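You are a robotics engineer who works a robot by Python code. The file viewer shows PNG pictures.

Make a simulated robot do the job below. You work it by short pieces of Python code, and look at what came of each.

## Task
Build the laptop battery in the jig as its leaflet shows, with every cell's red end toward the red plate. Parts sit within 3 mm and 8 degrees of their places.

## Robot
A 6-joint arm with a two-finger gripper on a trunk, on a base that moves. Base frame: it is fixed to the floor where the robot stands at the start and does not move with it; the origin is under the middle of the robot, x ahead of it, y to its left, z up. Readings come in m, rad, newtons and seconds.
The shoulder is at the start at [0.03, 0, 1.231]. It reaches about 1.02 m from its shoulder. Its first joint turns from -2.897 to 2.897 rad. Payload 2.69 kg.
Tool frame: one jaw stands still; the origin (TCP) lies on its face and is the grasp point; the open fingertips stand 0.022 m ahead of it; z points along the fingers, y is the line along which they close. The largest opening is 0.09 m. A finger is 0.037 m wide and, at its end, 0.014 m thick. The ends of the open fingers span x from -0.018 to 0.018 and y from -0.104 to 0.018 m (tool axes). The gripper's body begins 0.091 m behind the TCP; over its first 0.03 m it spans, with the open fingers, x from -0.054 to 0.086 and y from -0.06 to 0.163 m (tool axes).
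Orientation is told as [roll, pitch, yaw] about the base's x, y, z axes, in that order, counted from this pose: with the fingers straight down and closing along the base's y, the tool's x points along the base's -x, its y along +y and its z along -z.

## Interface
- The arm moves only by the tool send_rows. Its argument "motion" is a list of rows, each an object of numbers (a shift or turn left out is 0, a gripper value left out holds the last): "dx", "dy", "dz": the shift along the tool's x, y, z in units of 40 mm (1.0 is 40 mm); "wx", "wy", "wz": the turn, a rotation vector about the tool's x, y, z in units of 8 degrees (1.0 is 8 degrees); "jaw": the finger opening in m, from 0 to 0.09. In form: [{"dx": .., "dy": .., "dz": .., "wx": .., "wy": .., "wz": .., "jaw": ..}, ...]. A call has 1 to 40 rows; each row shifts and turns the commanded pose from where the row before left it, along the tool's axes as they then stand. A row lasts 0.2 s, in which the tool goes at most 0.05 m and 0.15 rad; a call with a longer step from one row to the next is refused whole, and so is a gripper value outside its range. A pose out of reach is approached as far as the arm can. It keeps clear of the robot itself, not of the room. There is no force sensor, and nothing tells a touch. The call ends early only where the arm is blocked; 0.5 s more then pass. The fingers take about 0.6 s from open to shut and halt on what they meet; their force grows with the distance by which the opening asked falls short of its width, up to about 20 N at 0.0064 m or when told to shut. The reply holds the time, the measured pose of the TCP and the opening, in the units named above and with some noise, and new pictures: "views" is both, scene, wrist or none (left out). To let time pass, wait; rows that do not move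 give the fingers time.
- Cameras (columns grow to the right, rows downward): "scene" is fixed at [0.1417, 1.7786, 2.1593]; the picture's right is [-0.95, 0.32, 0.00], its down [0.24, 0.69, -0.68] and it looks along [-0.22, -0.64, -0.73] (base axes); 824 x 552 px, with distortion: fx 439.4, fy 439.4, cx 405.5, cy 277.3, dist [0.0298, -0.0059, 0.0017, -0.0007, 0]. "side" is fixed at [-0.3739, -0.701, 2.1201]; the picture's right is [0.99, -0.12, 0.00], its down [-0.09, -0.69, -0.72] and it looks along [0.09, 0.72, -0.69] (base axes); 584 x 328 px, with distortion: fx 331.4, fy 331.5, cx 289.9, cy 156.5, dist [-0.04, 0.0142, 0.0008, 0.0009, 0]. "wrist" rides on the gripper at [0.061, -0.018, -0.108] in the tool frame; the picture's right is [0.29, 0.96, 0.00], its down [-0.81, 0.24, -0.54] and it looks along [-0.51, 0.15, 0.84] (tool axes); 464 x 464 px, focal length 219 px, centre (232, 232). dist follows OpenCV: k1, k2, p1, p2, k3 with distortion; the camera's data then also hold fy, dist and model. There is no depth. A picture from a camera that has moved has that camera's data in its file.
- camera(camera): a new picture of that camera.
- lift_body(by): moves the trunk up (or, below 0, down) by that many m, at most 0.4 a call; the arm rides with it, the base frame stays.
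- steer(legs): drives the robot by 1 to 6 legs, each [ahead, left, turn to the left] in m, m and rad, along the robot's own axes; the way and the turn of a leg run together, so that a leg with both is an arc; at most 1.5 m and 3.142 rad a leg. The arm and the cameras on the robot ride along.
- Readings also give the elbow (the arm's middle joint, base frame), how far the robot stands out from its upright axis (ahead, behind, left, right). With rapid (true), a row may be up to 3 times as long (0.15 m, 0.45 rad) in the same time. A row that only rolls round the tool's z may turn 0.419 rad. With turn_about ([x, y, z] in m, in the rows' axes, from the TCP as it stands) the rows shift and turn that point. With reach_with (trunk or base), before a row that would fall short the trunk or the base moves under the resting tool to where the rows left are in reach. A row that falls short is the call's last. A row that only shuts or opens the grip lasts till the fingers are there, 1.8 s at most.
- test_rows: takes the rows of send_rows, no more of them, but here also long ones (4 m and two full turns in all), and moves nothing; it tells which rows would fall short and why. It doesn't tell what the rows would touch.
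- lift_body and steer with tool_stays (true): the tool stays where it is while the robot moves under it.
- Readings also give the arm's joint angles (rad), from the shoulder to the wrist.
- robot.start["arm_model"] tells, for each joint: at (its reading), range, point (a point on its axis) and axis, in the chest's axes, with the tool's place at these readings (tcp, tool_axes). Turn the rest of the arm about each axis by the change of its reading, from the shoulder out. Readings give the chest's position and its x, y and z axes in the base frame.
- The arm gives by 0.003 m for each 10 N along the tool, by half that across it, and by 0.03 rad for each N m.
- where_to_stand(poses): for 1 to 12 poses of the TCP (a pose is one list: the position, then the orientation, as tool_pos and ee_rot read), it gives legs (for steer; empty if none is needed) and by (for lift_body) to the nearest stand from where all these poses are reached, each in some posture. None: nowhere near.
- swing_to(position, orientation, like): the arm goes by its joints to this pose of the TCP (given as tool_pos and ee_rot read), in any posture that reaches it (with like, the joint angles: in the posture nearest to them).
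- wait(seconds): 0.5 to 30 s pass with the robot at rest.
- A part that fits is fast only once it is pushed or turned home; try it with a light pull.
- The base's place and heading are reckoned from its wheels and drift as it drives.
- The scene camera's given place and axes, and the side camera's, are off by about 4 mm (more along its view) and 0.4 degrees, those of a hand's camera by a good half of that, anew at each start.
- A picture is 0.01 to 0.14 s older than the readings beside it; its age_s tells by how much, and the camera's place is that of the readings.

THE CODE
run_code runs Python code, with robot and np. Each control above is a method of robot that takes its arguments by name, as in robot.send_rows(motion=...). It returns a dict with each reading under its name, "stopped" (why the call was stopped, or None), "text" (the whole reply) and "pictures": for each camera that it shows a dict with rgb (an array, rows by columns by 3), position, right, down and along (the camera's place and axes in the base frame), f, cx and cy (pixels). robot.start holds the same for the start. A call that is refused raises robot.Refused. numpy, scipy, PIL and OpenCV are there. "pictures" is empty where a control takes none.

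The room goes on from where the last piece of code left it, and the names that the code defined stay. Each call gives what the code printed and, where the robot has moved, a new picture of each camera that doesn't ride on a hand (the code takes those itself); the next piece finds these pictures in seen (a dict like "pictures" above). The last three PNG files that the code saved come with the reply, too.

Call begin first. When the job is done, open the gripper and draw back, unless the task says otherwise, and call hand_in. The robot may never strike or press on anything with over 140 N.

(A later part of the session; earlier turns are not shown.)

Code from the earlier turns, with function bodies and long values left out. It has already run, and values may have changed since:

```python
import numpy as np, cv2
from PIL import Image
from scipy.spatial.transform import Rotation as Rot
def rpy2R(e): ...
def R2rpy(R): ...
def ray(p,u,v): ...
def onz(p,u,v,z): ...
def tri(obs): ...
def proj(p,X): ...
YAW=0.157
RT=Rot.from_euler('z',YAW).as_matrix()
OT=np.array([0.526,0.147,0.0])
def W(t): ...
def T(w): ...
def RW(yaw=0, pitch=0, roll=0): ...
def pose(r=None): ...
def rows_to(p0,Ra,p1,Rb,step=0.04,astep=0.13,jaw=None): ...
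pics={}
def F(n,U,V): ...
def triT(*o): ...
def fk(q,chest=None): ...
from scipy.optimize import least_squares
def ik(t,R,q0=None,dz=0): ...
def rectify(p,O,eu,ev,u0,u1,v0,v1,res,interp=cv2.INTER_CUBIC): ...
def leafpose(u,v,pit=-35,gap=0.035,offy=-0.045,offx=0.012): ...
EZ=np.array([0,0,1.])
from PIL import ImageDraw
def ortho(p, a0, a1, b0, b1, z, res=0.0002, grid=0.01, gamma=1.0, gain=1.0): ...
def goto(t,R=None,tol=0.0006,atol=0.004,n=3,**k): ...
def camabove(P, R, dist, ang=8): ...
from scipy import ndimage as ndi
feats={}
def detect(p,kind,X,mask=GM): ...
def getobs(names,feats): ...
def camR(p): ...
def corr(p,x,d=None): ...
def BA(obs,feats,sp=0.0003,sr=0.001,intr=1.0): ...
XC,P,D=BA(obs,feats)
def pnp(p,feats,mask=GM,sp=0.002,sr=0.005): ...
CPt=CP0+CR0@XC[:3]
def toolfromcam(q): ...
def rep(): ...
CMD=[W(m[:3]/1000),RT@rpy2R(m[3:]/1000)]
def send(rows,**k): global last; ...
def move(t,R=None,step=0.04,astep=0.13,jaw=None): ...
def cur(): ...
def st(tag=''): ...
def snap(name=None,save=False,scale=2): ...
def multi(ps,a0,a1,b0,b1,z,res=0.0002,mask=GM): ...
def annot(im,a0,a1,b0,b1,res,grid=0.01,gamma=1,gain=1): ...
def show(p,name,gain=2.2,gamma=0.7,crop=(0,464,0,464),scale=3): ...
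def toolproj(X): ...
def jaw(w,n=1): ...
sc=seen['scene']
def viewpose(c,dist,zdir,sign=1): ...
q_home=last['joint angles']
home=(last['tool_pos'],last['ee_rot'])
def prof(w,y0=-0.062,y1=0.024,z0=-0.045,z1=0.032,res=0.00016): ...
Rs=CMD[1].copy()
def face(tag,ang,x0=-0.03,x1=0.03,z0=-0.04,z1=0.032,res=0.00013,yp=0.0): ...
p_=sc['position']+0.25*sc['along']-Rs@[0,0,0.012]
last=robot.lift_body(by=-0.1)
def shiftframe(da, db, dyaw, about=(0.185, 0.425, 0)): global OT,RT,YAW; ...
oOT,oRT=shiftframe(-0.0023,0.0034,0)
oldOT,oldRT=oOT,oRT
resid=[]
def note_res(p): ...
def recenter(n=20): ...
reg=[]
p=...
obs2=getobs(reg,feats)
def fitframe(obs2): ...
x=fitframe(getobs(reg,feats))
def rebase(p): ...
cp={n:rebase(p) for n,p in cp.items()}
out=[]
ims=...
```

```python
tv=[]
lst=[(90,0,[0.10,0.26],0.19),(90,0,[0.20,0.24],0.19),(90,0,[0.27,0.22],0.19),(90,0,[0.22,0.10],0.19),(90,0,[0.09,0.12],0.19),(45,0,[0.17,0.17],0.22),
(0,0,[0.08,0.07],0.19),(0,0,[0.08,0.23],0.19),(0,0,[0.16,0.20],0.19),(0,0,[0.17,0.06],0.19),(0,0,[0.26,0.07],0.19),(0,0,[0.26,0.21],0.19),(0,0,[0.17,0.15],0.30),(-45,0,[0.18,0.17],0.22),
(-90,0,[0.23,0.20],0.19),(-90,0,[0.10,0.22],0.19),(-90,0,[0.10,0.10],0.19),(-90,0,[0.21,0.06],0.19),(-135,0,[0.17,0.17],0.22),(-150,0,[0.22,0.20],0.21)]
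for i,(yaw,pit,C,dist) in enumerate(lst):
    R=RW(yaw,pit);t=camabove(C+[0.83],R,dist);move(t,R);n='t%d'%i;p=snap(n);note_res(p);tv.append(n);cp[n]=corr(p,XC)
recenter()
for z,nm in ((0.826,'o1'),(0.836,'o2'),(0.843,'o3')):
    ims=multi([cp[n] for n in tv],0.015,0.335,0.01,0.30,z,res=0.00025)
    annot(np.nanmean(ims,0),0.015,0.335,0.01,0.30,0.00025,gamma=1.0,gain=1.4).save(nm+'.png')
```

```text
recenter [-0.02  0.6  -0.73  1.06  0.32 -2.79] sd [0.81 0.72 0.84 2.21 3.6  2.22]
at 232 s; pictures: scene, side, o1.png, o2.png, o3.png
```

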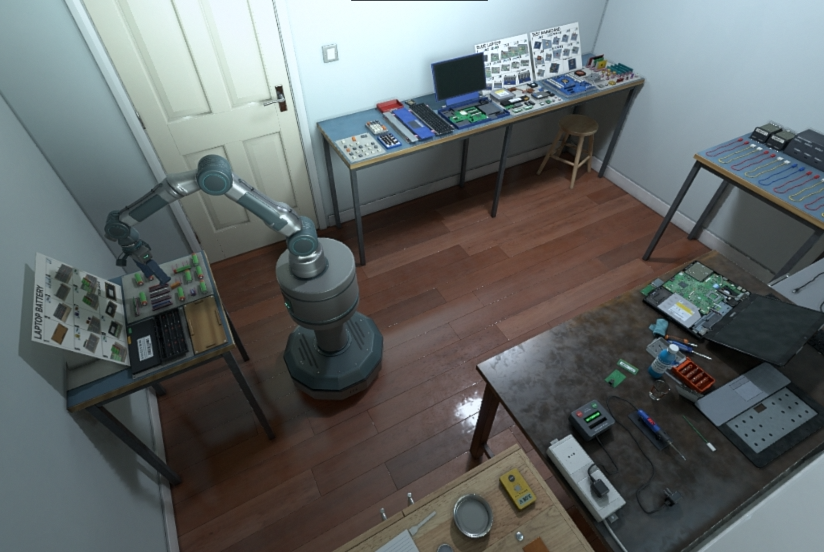

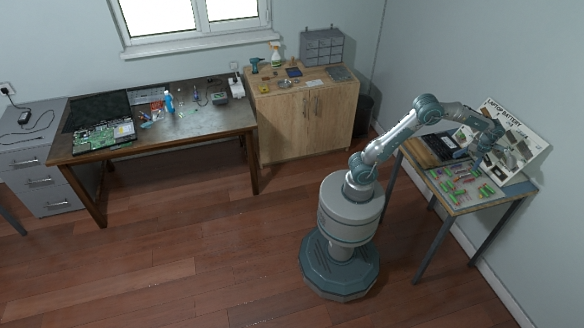

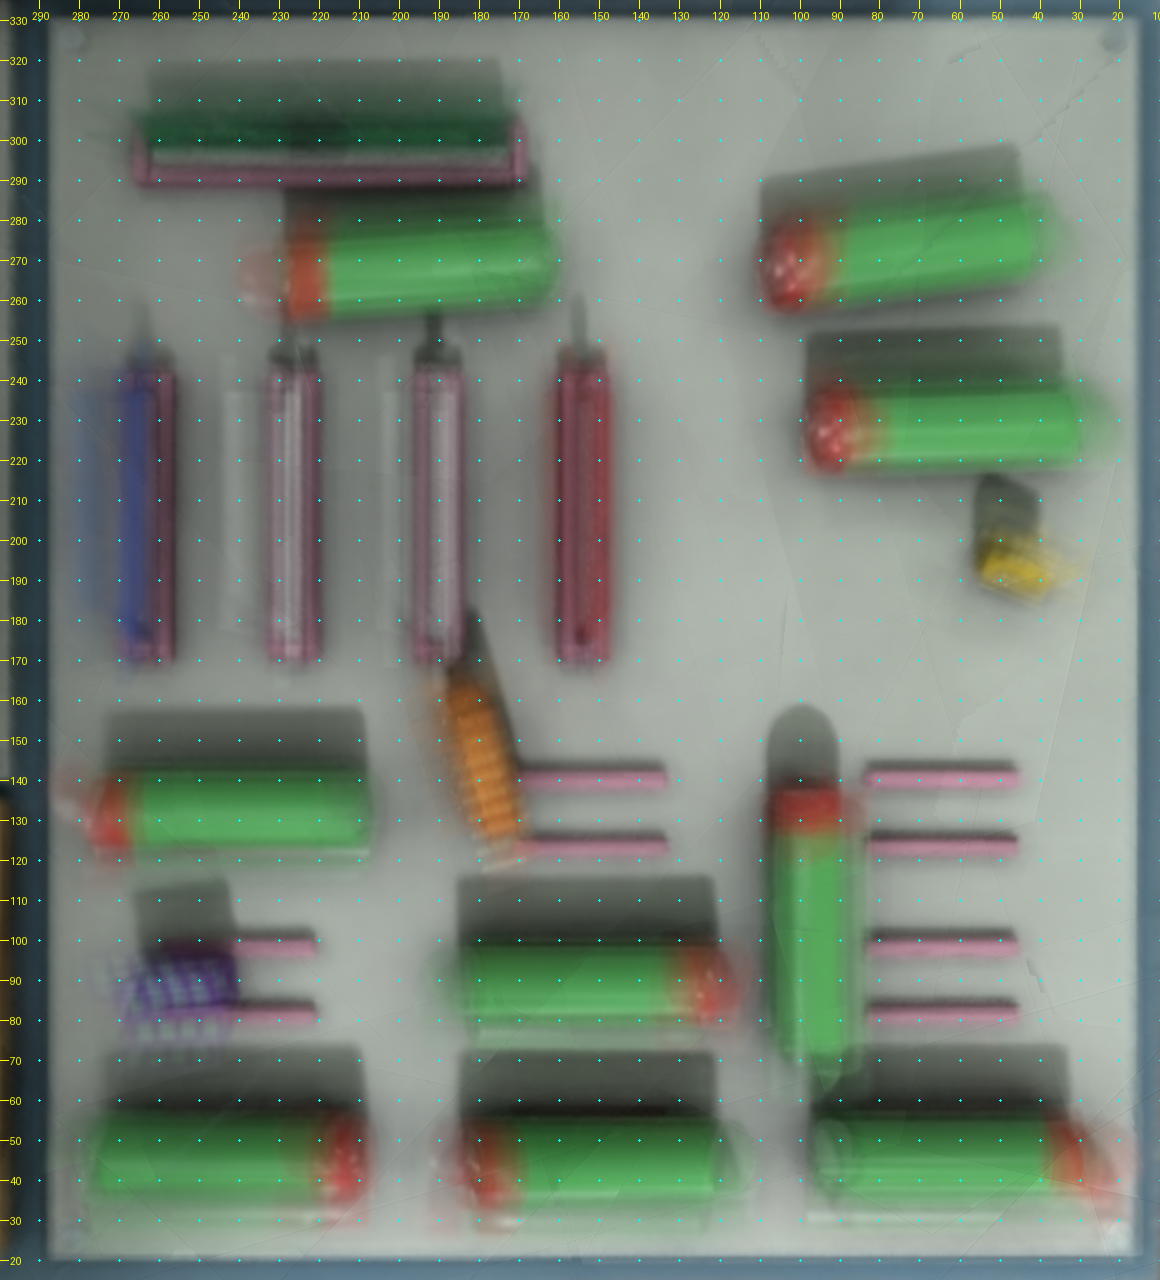

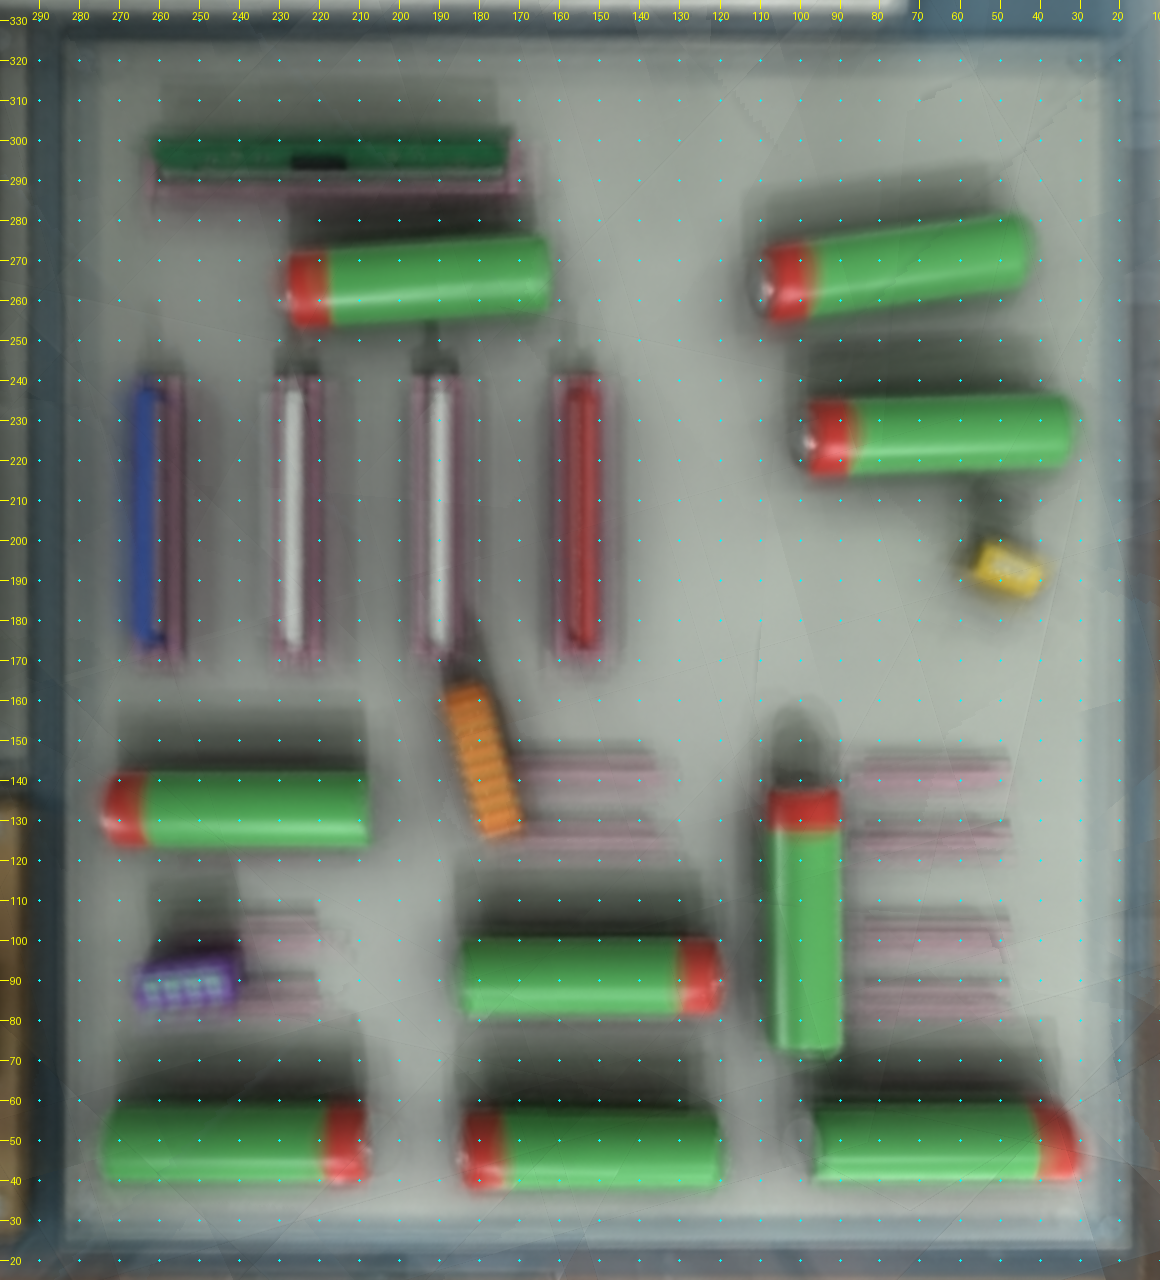

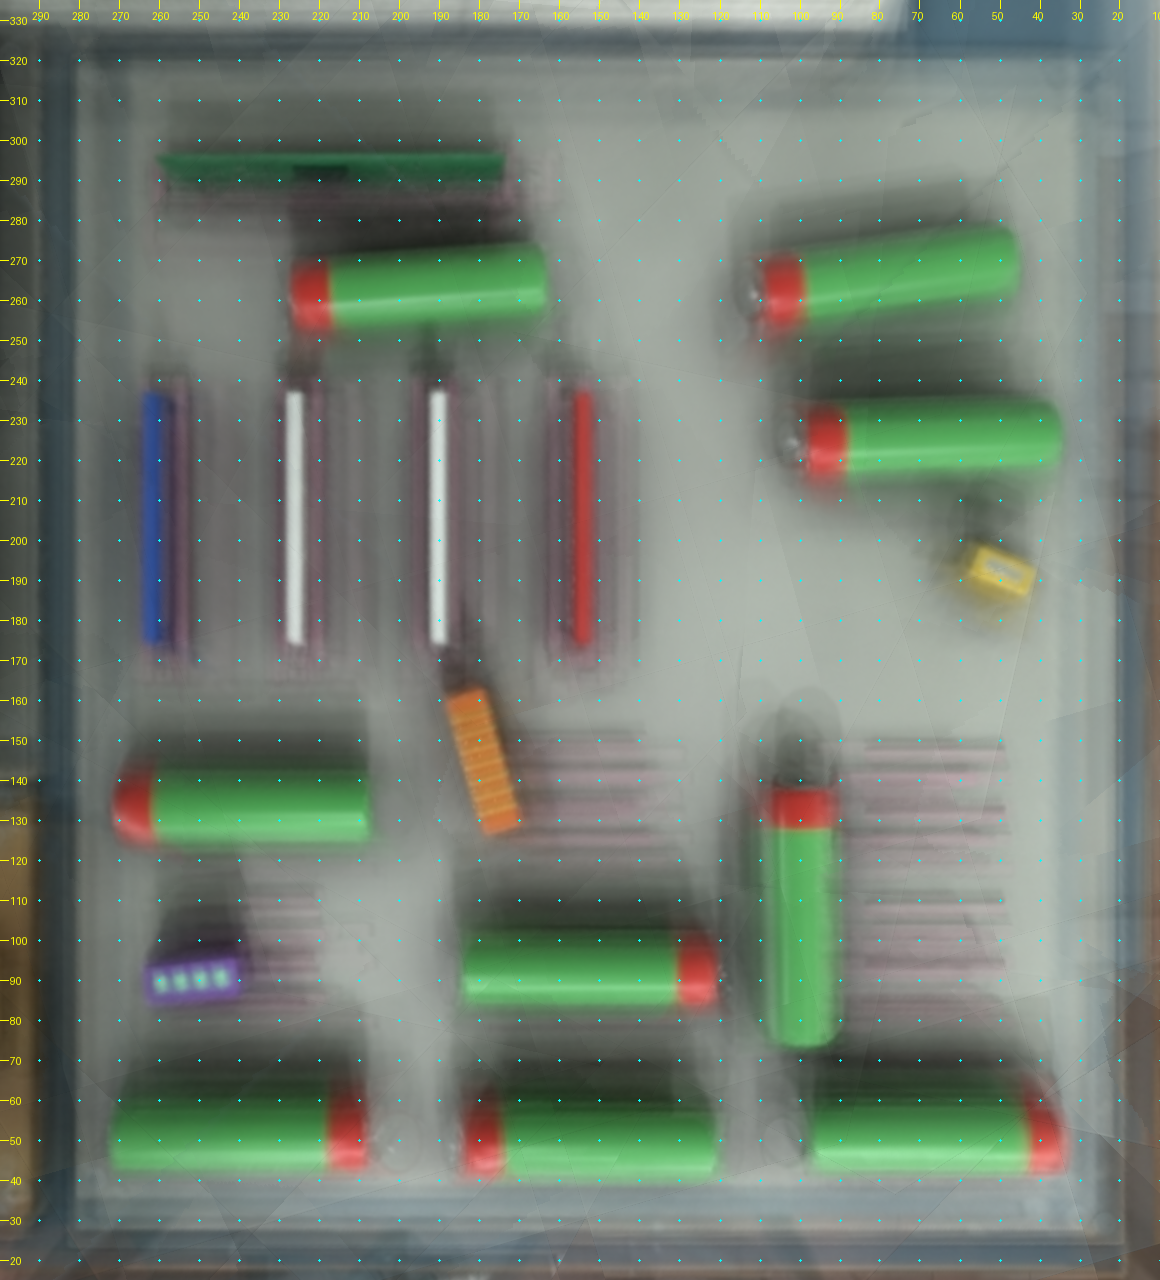

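```python
def focus(names,a0,a1,b0,b1,z0,z1,dz=0.0005,ch=None,res=0.0004):
    zs=np.arange(z0,z1,dz);sc_=[]
    for z in zs:
        ims=multi([cp[n] for n in names],a0,a1,b0,b1,z,res)
        ok=~np.isnan(ims).any((1,2,3));
        if z==zs[0]: ok0=ok
        m=np.nanmean(ims[ok0],0)
        if ch is not None: m=(m@np.array(ch))[...,None]
        sc_.append(np.nanmean(np.diff(m,axis=0)**2)+np.nanmean(np.diff(m,axis=1)**2))
    sc_=np.array(sc_);i=sc_.argmax();return round(zs[i],4),int(ok0.sum()),round(sc_[i]/np.median(sc_),2)
rois=dict(white1=(0.168,0.244,0.221,0.231,None),white2=(0.168,0.244,0.185,0.195,None),blue=(0.168,0.244,0.255,0.268,[-1,0,1]),red=(0.168,0.244,0.148,0.160,[1,-.5,-.5]),
 yellow=(0.183,0.202,0.038,0.06,[0,0,1]),orange=(0.135,0.155,0.176,0.184,None),purple=(0.086,0.094,0.242,0.263,None),pcb=(0.288,0.302,0.168,0.266,[-1,1,0]),
 rail=(0.118,0.146,0.04,0.075,[1,-1,0]),holder=(0.166,0.176,0.146,0.198,[1,-1,0]),screw=(0.319,0.327,0.017,0.026,None),shadow=(0.148,0.165,0.088,0.112,None),shadow2=(0.28,0.30,0.06,0.115,[1,0,1]),red_band=(0.10,0.134,0.096,0.102,[1,-1,0]))
for k,(a0,a1,b0,b1,ch) in rois.items(): print(k,focus(tv,a0,a1,b0,b1,0.818,0.852,ch=ch))
def tipto(tip,R,off=(0,0,0.022)): return np.asarray(tip)-(RT.T@R)@np.array(off)
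move([0.2,0.25,0.95],RW(-90))
R=RW(-90,-35);t=tipto([0.225,0.25,0.885],R);print(ik(t,R));move(t,R);p=snap('ob1');cp['ob1']=corr(p,XC);show(p,'o1',gain=1.5,gamma=.9,crop=(200,464,100,464),scale=4)
move([0.2,0.22,0.95],RW(-45,-20))
R=RW(0,-35);t=tipto([0.275,0.235,0.885],R);print(ik(t,R));move(t,R);p=snap('ob2');cp['ob2']=corr(p,XC);show(p,'o2',gain=1.5,gamma=.9,crop=(200,464,100,464),scale=4)
```

```text
white1 (np.float64(0.8435), 9, np.float64(1.69))
white2 (np.float64(0.843), 13, np.float64(2.7))
blue (np.float64(0.8425), 9, np.float64(1.78))
red (np.float64(0.842), 11, np.float64(5.12))
yellow (np.float64(0.841), 10, np.float64(1.34))
orange (np.float64(0.852), 14, np.float64(1.72))
purple (np.float64(0.8405), 12, np.float64(3.33))
pcb (np.float64(0.841), 7, np.float64(1.46))
rail (np.float64(0.827), 7, np.float64(4.42))
holder (np.float64(0.83), 13, np.float64(1.5))
screw (np.float64(0.8345), 9, np.float64(2.13))
shadow (np.float64(0.826), 10, np.float64(1.96))
shadow2 (np.float64(0.8245), 10, np.float64(1.68))
red_band (np.float64(0.843), 10, np.float64(2.36))
(array([-0.19,  0.63,  0.  ,  1.5 , -0.64,  1.22,  2.06]), 0.0)
(array([ 0.1 ,  0.41,  0.  ,  1.9 ,  0.24,  0.24, -0.32]), 0.0)
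at 239 s; pictures: scene, side, o1.png, o2.png
```

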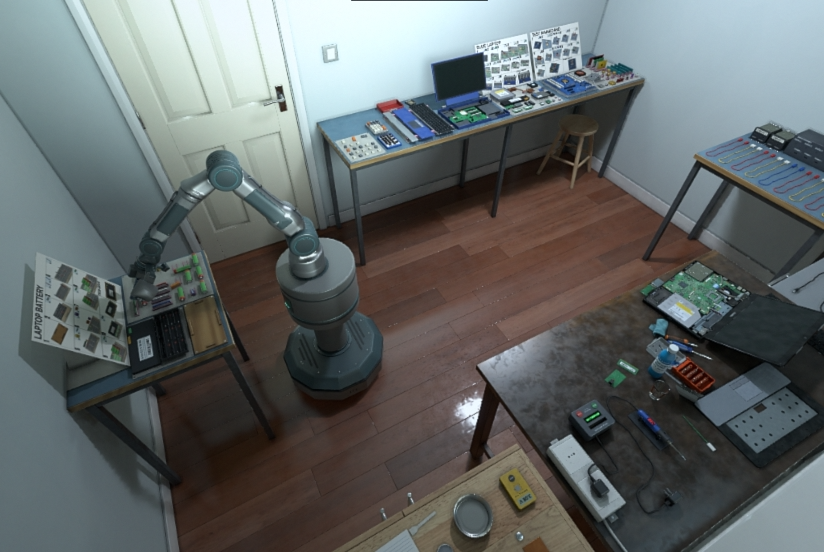

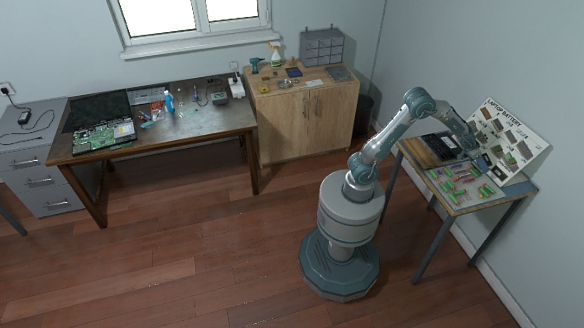

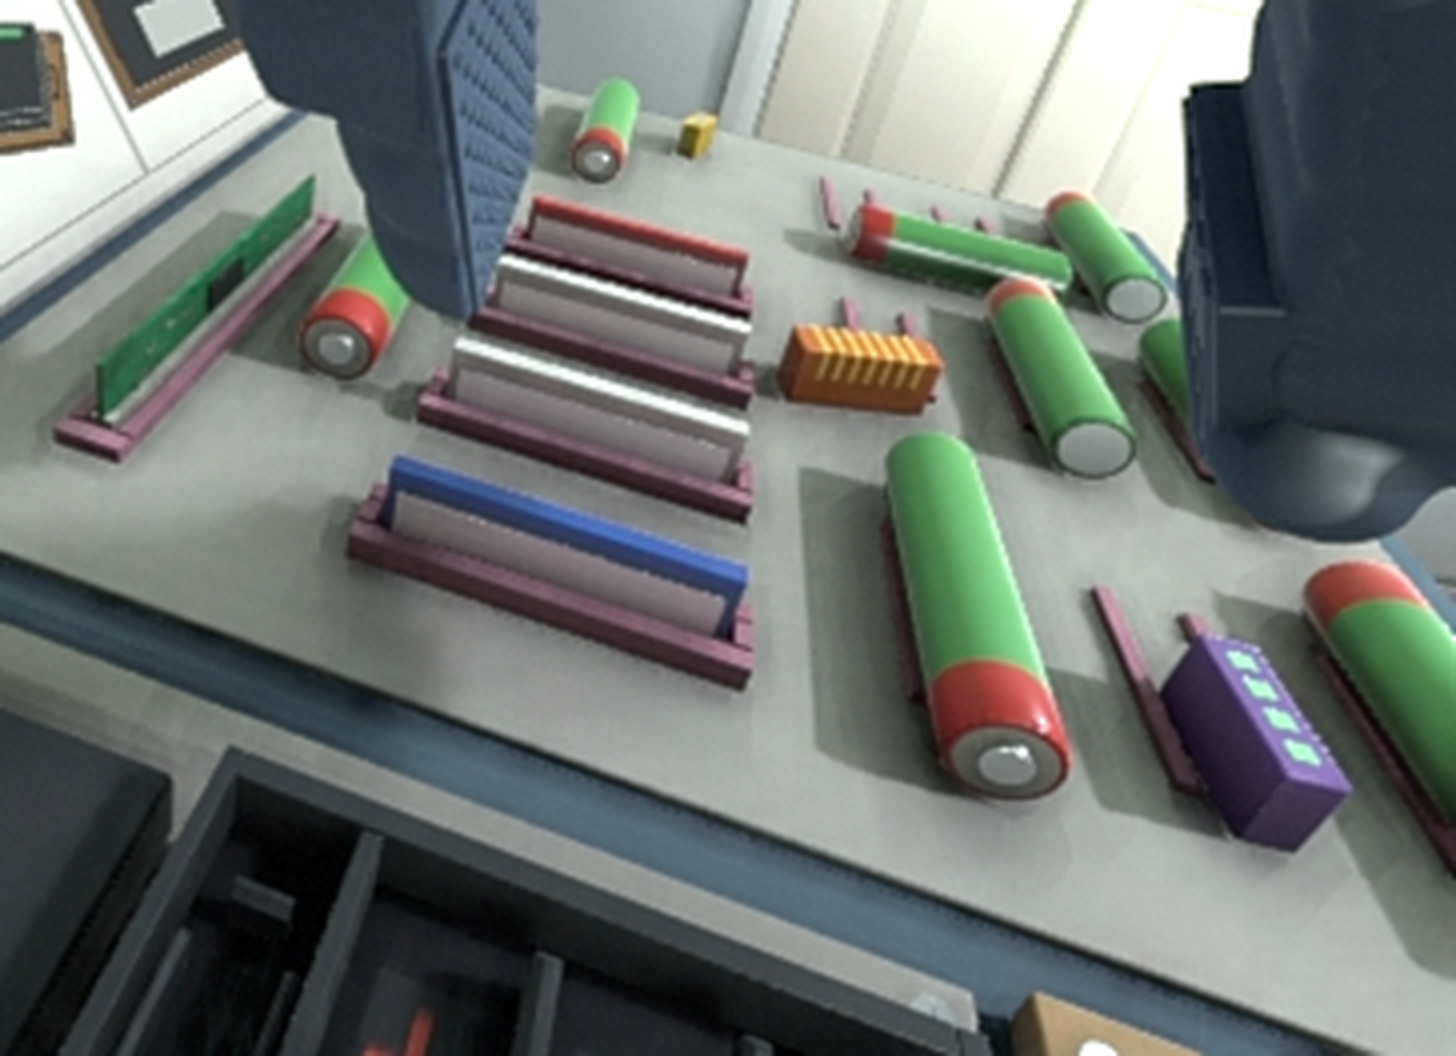

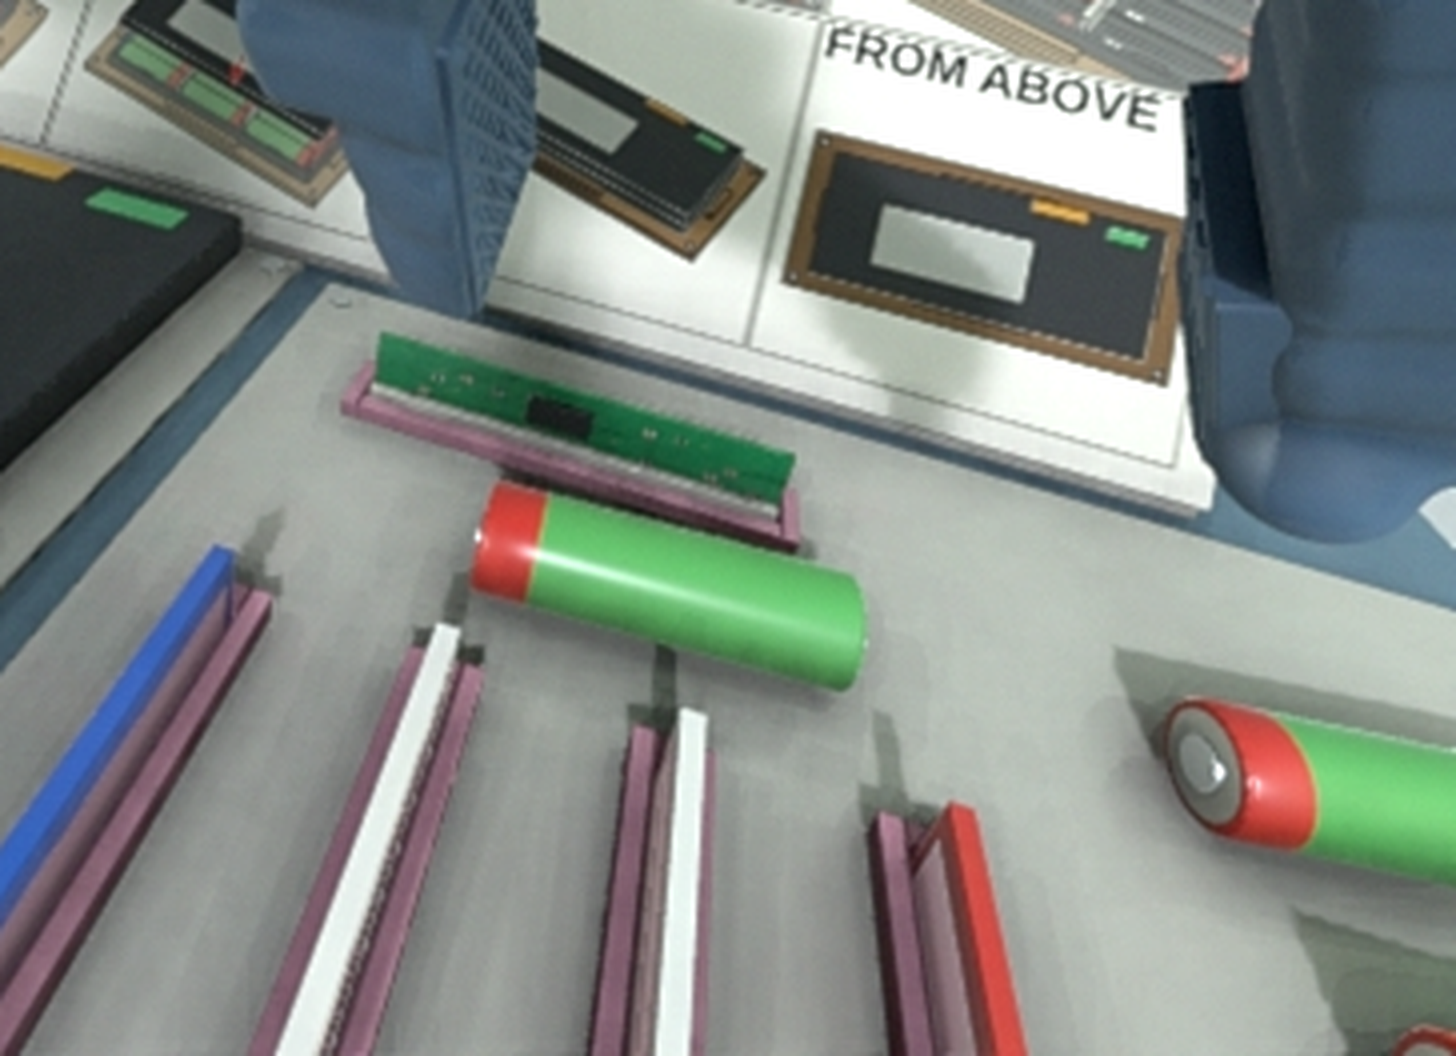

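```python
def vert(p,O,eu,u0,u1,z0,z1,res=0.00012,gain=1.5,gamma=0.9,gz=0.005):
    im=rectify(p,np.array([O[0],O[1],0.]),np.array(eu,float),EZ,u0,u1,z0,z1,res)
    im=Image.fromarray((np.clip(im/255*gain,0,1)**gamma*255).astype(np.uint8));d=ImageDraw.Draw(im)
    for u in np.arange(np.ceil(u0*100)/100,u1,0.01):
        d.text(((u-u0)/res-8,2),'%.0f'%(u*1000),fill=(255,255,0))
        for z in np.arange(np.ceil(z0/gz)*gz,z1,gz):
            X,Y=(u-u0)/res,(z1-z)/res;d.line([(X-2,Y),(X+2,Y)],fill=(0,255,255));d.text((2,Y-5),'%.0f'%(z*1000),fill=(255,255,0))
    return np.array(im)
def vs(ims):
    w=max(i.shape[1] for i in ims);return np.vstack([np.pad(i,((0,4),(0,w-i.shape[1]),(0,0))) for i in ims])
def hs(ims):
    h=max(i.shape[0] for i in ims);return np.hstack([np.pad(i,((0,h-i.shape[0]),(0,4),(0,0))) for i in ims])
move([0.24,0.24,0.95],RW(45,-20))
R=RW(90,-35);t=tipto([0.20,0.30,0.885],R);print(ik(t,R));move(t,R);p=snap('ob3');cp['ob3']=corr(p,XC);show(p,'o1',gain=2,gamma=.8,crop=(200,464,100,464),scale=4)
move([0.15,0.3,0.95],RW(45,-10))
ims=[hs([vert(cp['ob1'],(0,0.2638),[-1,0,0],-0.25,-0.16,0.818,0.85),vert(cp['ob2'],(0.2945,0),[0,-1,0],-0.275,-0.16,0.818,0.85)]),
 hs([vert(cp['ob1'],(0.1455,0.1848),[-0.97,-0.245,0],-0.03,0.03,0.818,0.85),vert(cp['ob1'],(0.0885,0.2635),[-0.99,0.12,0],-0.02,0.02,0.818,0.85),vert(cp['ob1'],(0.133,0.2735),[-1,0,0],-0.02,0.02,0.818,0.85)]),
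 vert(cp['ob3'],(0,0.315),[1,0,0],0.135,0.345,0.815,0.855,gain=3,gamma=0.7)]
Image.fromarray(vs(ims)).save('o2.png')
```

```text
(array([ 0.23,  0.59,  0.  ,  1.59,  0.64,  1.21, -2.11]), 0.0)
at 246 s; pictures: scene, side, o1.png, o2.png
```

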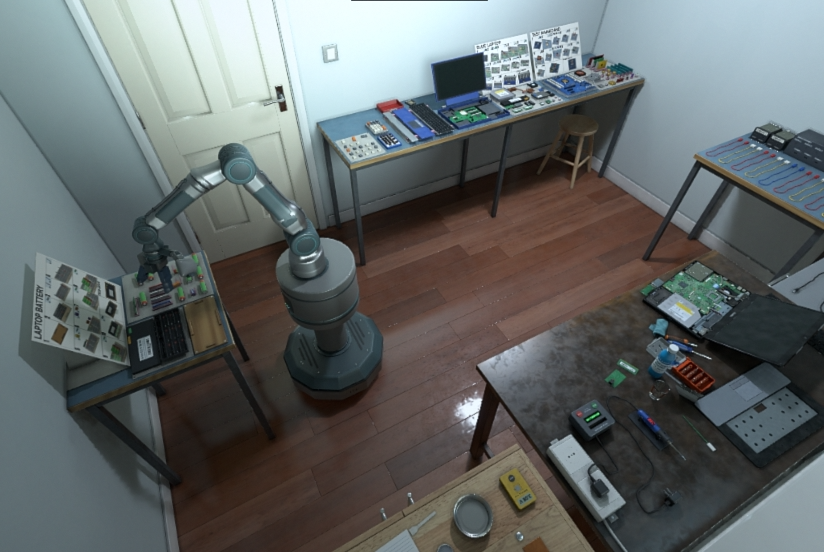

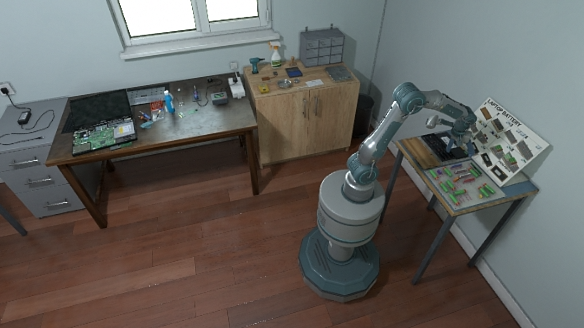

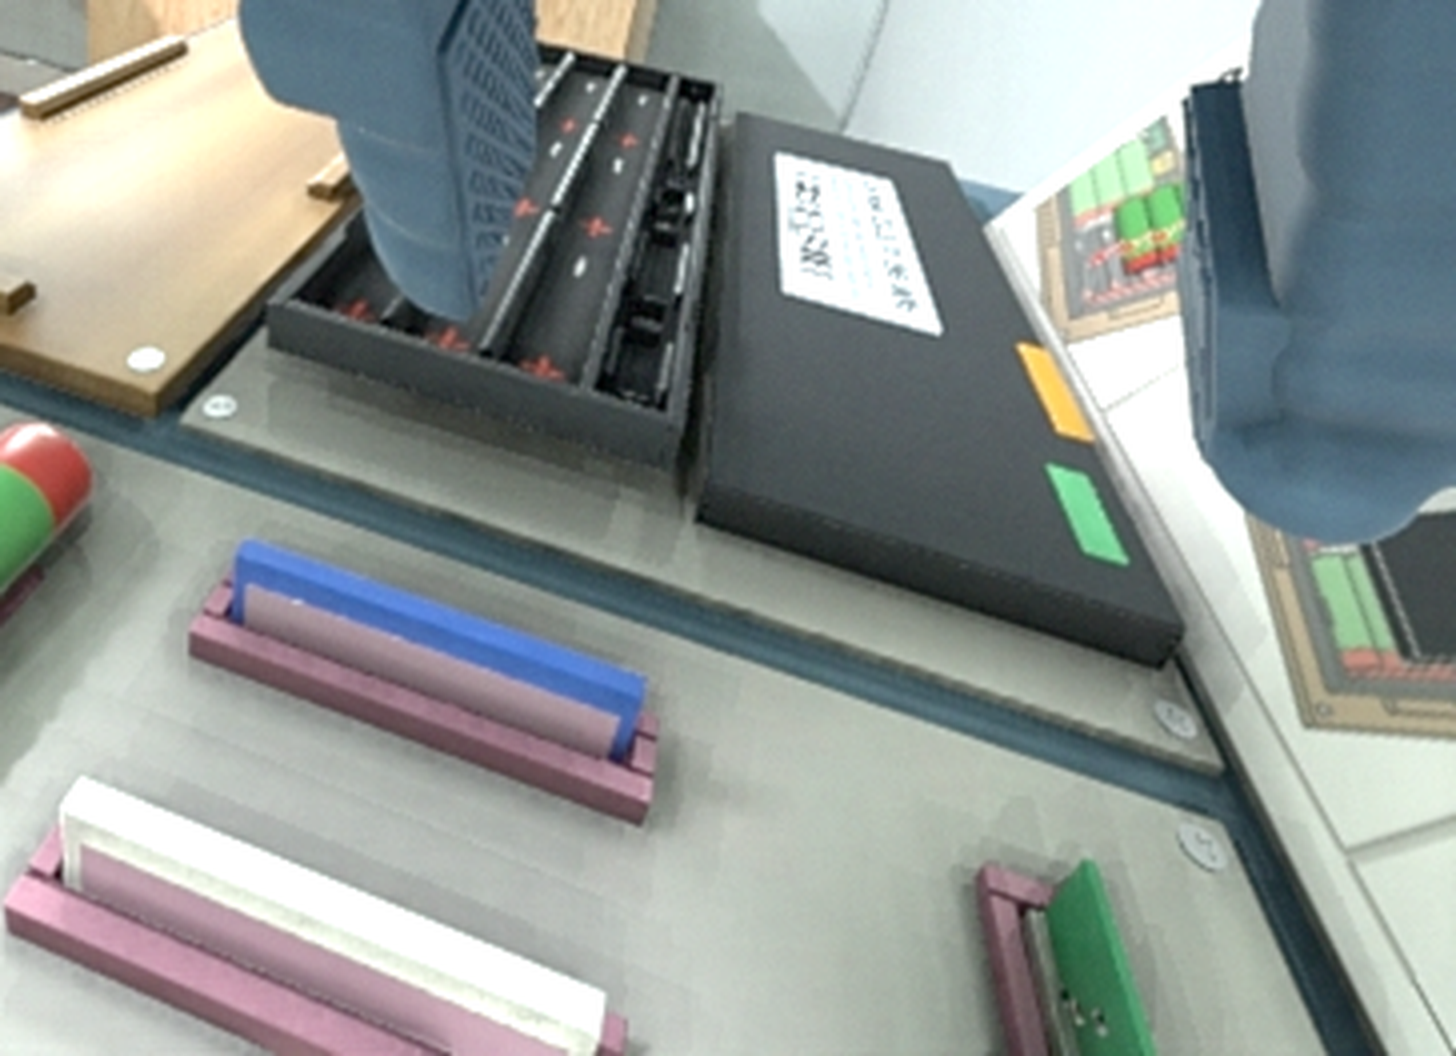

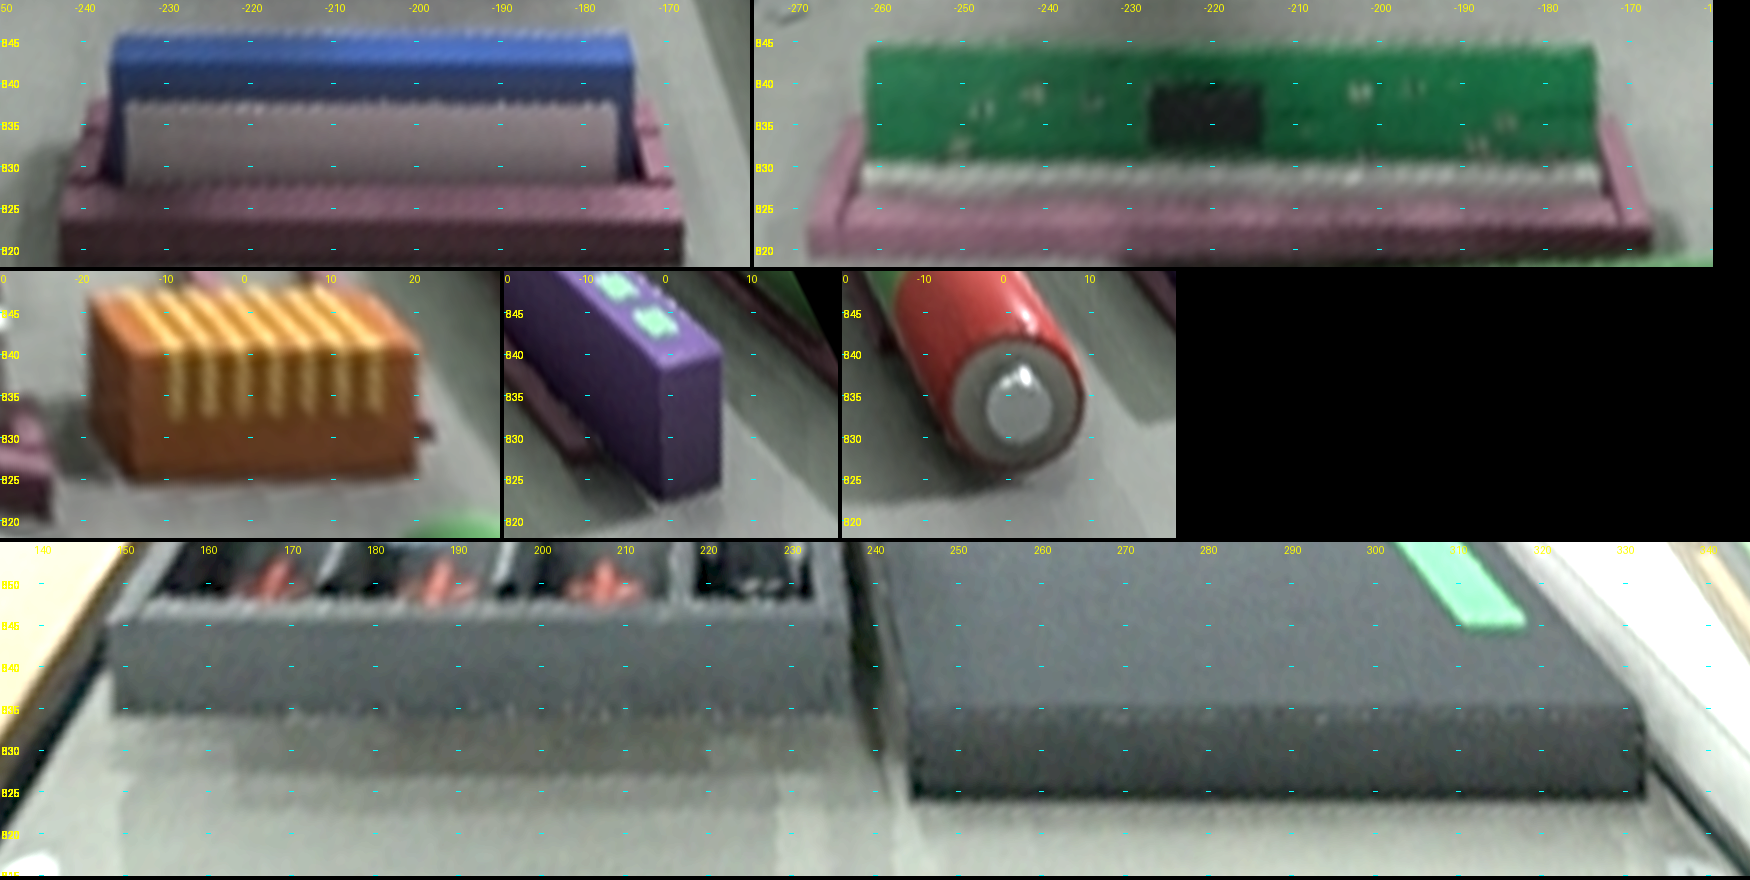

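```python
def est(p=None):
    p=p or snap()
    b,Rb=toolfromcam(corr(p,XC));a,Ra=p['tool']
    return T(0.4*a+0.6*b)
def RG(yaw,th=0,ph=0):
    # th>0 lowers the moving jaw's side; ph about the closing axis
    return RW(yaw)@Rot.from_euler('y',ph,degrees=True).as_matrix()@Rot.from_euler('x',-th,degrees=True).as_matrix()
print((RT.T@RG(0,10)).round(3))
TIP=np.array([0,0,0.022])
def tipnow(): return cur()+(RT.T@CMD[1])@TIP
def mt(tip,R=None,**k):
    R=CMD[1] if R is None else R
    return move(tipto(tip,R),R,**k)
def probe(a,b,R,zs):
    out=[]
    for z in zs:
        mt([a,b,z],R,step=0.01);e=est();out.append((z*1000,(e[2]-cur()[2])*1000+z*1000))
    return np.array(out)
mt([0.079,0.45,0.88],RG(0),jaw=0.036)
o=probe(0.079,0.45,RG(0),np.arange(0.837,0.8245,-0.001));print(o.round(1).T)
mt([0.079,0.45,0.86]);
R=RG(0,15);print('model nose bottom under tip',-( -42.5*np.sin(np.radians(15))+10.7*np.cos(np.radians(15))-6))
mt([0.079,0.45,0.86],R)
o=probe(0.079,0.45,R,np.arange(0.848,0.8335,-0.001));print(o.round(1).T)
mt([0.079,0.45,0.87]);
```

```text
[[-1.     0.    -0.   ]
 [ 0.     0.985  0.174]
 [ 0.     0.174 -0.985]]
[[837.  836.  835.  834.  833.  832.  831.  830.  829.  828.  827.  826.  825. ]
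 [837.2 837.1 834.7 834.6 833.4 833.1 830.7 830.  830.  828.3 828.2 828.  828. ]]
model nose bottom under tip 6.664403075564101
[[848.  847.  846.  845.  844.  843.  842.  841.  840.  839.  838.  837.  836.  835.  834. ]
 [848.8 848.5 847.  845.1 844.5 842.6 842.4 841.2 840.9 839.4 837.4 837.2 836.3 835.8 835.1]]
at 265 s; pictures: scene, side
```

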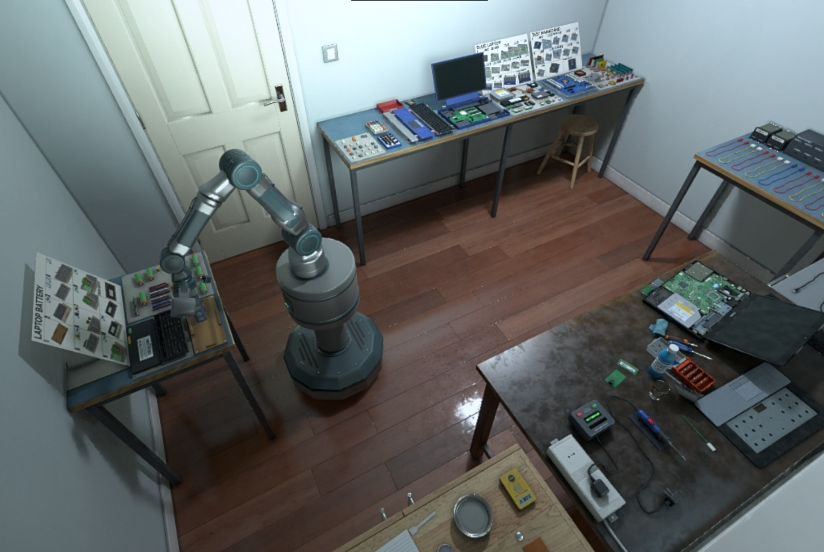

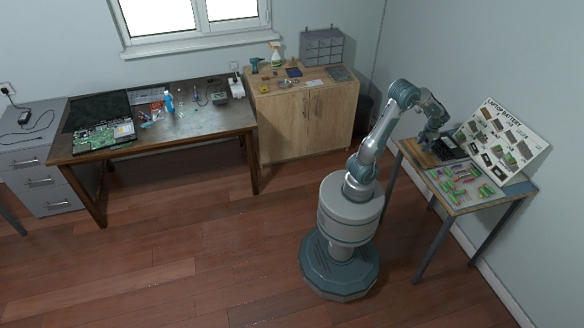

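```python
def zn(w): return -80.5+np.sqrt(92**2-(42-w)**2)
def nose_up(w,th): # nose centre above the fixed tip's inner corner (mm)
    t=np.radians(th);return -(w+6.5)*np.sin(t)+(22-zn(w))*np.cos(t)
for w,th,b in((36,15,0.46),(63,12,0.47),(88,14,0.48),(18,22,0.45)):
    R=RG(0,th);u=(6-nose_up(w,th))/1000
    mt([0.079,b,0.86],R,jaw=w/1000);jaw(w/1000)
    z0=round(0.8283+u,4)
    o=probe(0.079,b,R,z0+np.array([0.005,0.003,0.001,0,-0.001,-0.002,-0.003,-0.004,-0.005]));print(w,th,'predicted',z0,last['width']);print(o.round(1).T)
    mt([0.079,b,0.86])
```

```text
36 15 predicted 0.835 0.0353
[[840.  838.  836.  835.  834.  833.  832.  831.  830. ]
 [839.9 837.8 836.  835.8 835.6 834.4 834.5 835.  834.8]]
63 12 predicted 0.8361 0.0631
[[841.1 839.1 837.1 836.1 835.1 834.1 833.1 832.1 831.1]
 [841.3 838.8 837.9 836.1 836.  836.2 835.7 835.6 835.3]]
88 14 predicted 0.835 0.0886
[[840.  838.  836.  835.  834.  833.  832.  831.  830. ]
 [839.3 838.  835.5 834.4 834.  834.  833.3 832.4 833.5]]
18 22 predicted 0.8308 0.0165
[[835.8 833.8 831.8 830.8 829.8 828.8 827.8 826.8 825.8]
 [835.3 834.  831.5 831.2 832.1 832.  831.6 831.  830.3]]
at 291 s; pictures: scene, side
```

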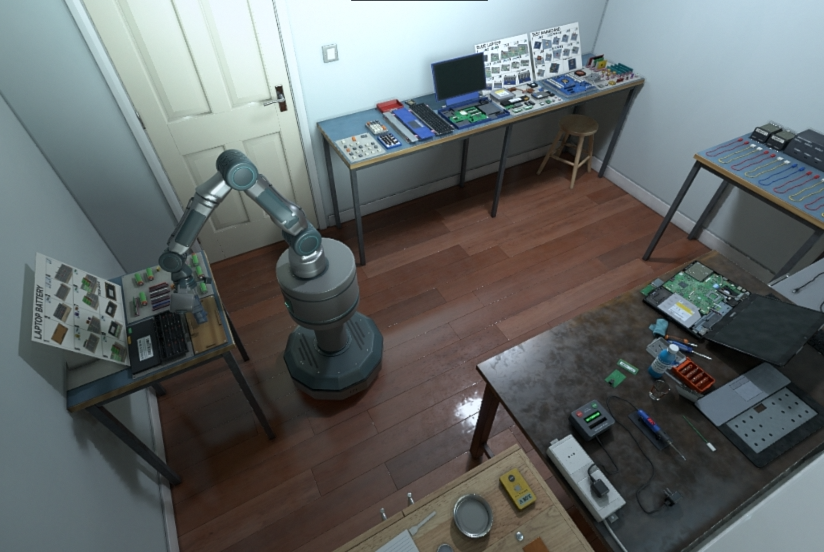

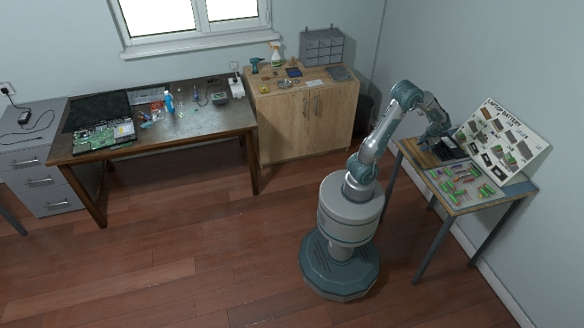

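```python
TIP=np.array([0,0,0.0203])
fixm=np.zeros((928,928),np.uint8)
cv2.fillPoly(fixm,[np.array([(80,0),(130,90),(235,135),(225,210),(315,400),(325,455),(365,465),(385,540),(425,566),(445,556),(472,480),(474,172),(740,208),(745,320),(790,358),(828,365),(928,365),(928,0)])],1)
FM=cv2.resize(fixm,(464,464),interpolation=cv2.INTER_NEAREST)[::-1,::-1].astype(bool)
def gmask(w):
    ang=np.arcsin((42-w*1000)/92);c,s_=np.cos(ang),np.sin(ang);m=FM.astype(np.uint8).copy()
    for poly,hx in(([(6,60),(6,92),(0,96),(-22,93),(-24,0),(4,0)],18),([(6.5,92),(3,97),(-4,98),(-12,92),(-12,84),(-3,80),(5,85)],23)):
        pts=[[x,-48.5+c*y+s_*z,-80.5-s_*y+c*z] for y,z in poly for x in(-hx,hx)]
        uv=toolproj(np.array(pts)/1000);cv2.fillConvexPoly(m,cv2.convexHull(np.round(uv).astype(np.int32)),1)
    return ndi.binary_dilation(m>0,iterations=1)
def locate(p,fe=None):
    # camera pose from readings, refined by the known marks in view
    fe=feats if fe is None else fe
    q=corr(p,XC);a,Ra=p['tool'];d0=np.r_[0.35*((a+Ra@CPt)-q['position']),0,0,0];q=corr(p,XC,d0);mk=gmask(p['width'])
    o=[(X,detect(q,kind,X,mk)) for k,(kind,X) in fe.items()];o=[(X,uv) for X,uv in o if uv is not None]
    if o:
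        Pp=W(np.array([a for a,b in o]));UV=np.array([b for a,b in o])
        f=lambda d:np.r_[(proj(corr(p,XC,d0+d),Pp)-UV).ravel()/0.15,d[:3]/0.0005,d[3:]/0.0012]
        r=least_squares(f,np.zeros(6),loss='soft_l1',x_scale=1e-3);q=corr(p,XC,d0+r.x)
    q['nf']=len(o);b,Rb=toolfromcam(q);q['tp']=T(b);q['tR']=RT.T@Rb;q['tip']=q['tp']+q['tR']@TIP
    return q
def look(name=None,fe=None,quiet=False):
    q=locate(snap(name),fe)
    if name: cp[name]=q
    if not quiet: print(name or '','tip',(q['tip']*1000).round(1),'cmd',(tipnow()*1000).round(1),'rot err',np.degrees(Rot.from_matrix(q['tR']@(RT.T@CMD[1]).T).as_rotvec()).round(2),'nf',q['nf'],'w',last['width'])
    return q
def servo(tip,R=None,tol=0.0003,n=4,fe=None,axes=(1,1,1),gain=0.8,quiet=True):
    tip=np.array(tip,float);mt(tip,R,step=0.02)
    for i in range(n):
        q=look(fe=fe,quiet=quiet);e=(tip-q['tip'])*axes
        if np.abs(e).max()<tol or i==n-1: break
        mt(tipnow()+gain*e)
    print('servo err',(-e*1000).round(2),'cmd off',((tipnow()-tip)*1000).round(1),'nf',q['nf']);return q
def rel(da=0,db=0,dz=0,step=0.01,**k): return move(cur()+np.array([da,db,dz])/1000,step=step,**k)
jaw(0.09)
R=RG(90,10)
mt([0.1469,0.424,0.90],R)
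q=servo([0.1469,0.424,0.851],R,quiet=False)
def drawpts(q,name,pts=(),lines=(),gain=2.2,gamma=0.7,crop=(180,420,150,464),scale=4,save=True):
    im=q['rgb'][::-1,::-1][crop[0]:crop[1],crop[2]:crop[3]]
    im=(np.clip(im/255.*gain,0,1)**gamma*255).astype(np.uint8)
    im=Image.fromarray(im).resize((im.shape[1]*scale,im.shape[0]*scale),Image.LANCZOS);d=ImageDraw.Draw(im)
    f=lambda X:(464-proj(q,W(np.array(X,float)))-[crop[2],crop[0]])*scale
    for L in lines: d.line([tuple(a) for a in f(L)],fill=(255,255,0))
    for X in pts: u=f(X);d.ellipse([*(u-2),*(u+2)],fill=(255,0,255))
    if save: im.save(name+'.png')
    return np.array(im)
drawpts(q,'o1');
```

```text
tip [147.  422.7 852.1] cmd [147.2 424.  852.7] rot err [0.01 0.16 0.25] nf 16 w 0.0897
 tip [147.1 423.6 853. ] cmd [147.4 425.  853.5] rot err [0.04 0.07 0.22] nf 16 w 0.0897
 tip [147.1 423.8 853.2] cmd [147.6 425.3 853.5] rot err [0.04 0.08 0.22] nf 16 w 0.0897
 tip [147.  423.8 853.1] cmd [147.8 425.5 853.5] rot err [0.05 0.08 0.22] nf 16 w 0.0897
servo err [ 0.15 -0.23  2.14] cmd off [0.9 1.5 2.5] nf 16
at 297 s; pictures: scene, side, o1.png
```

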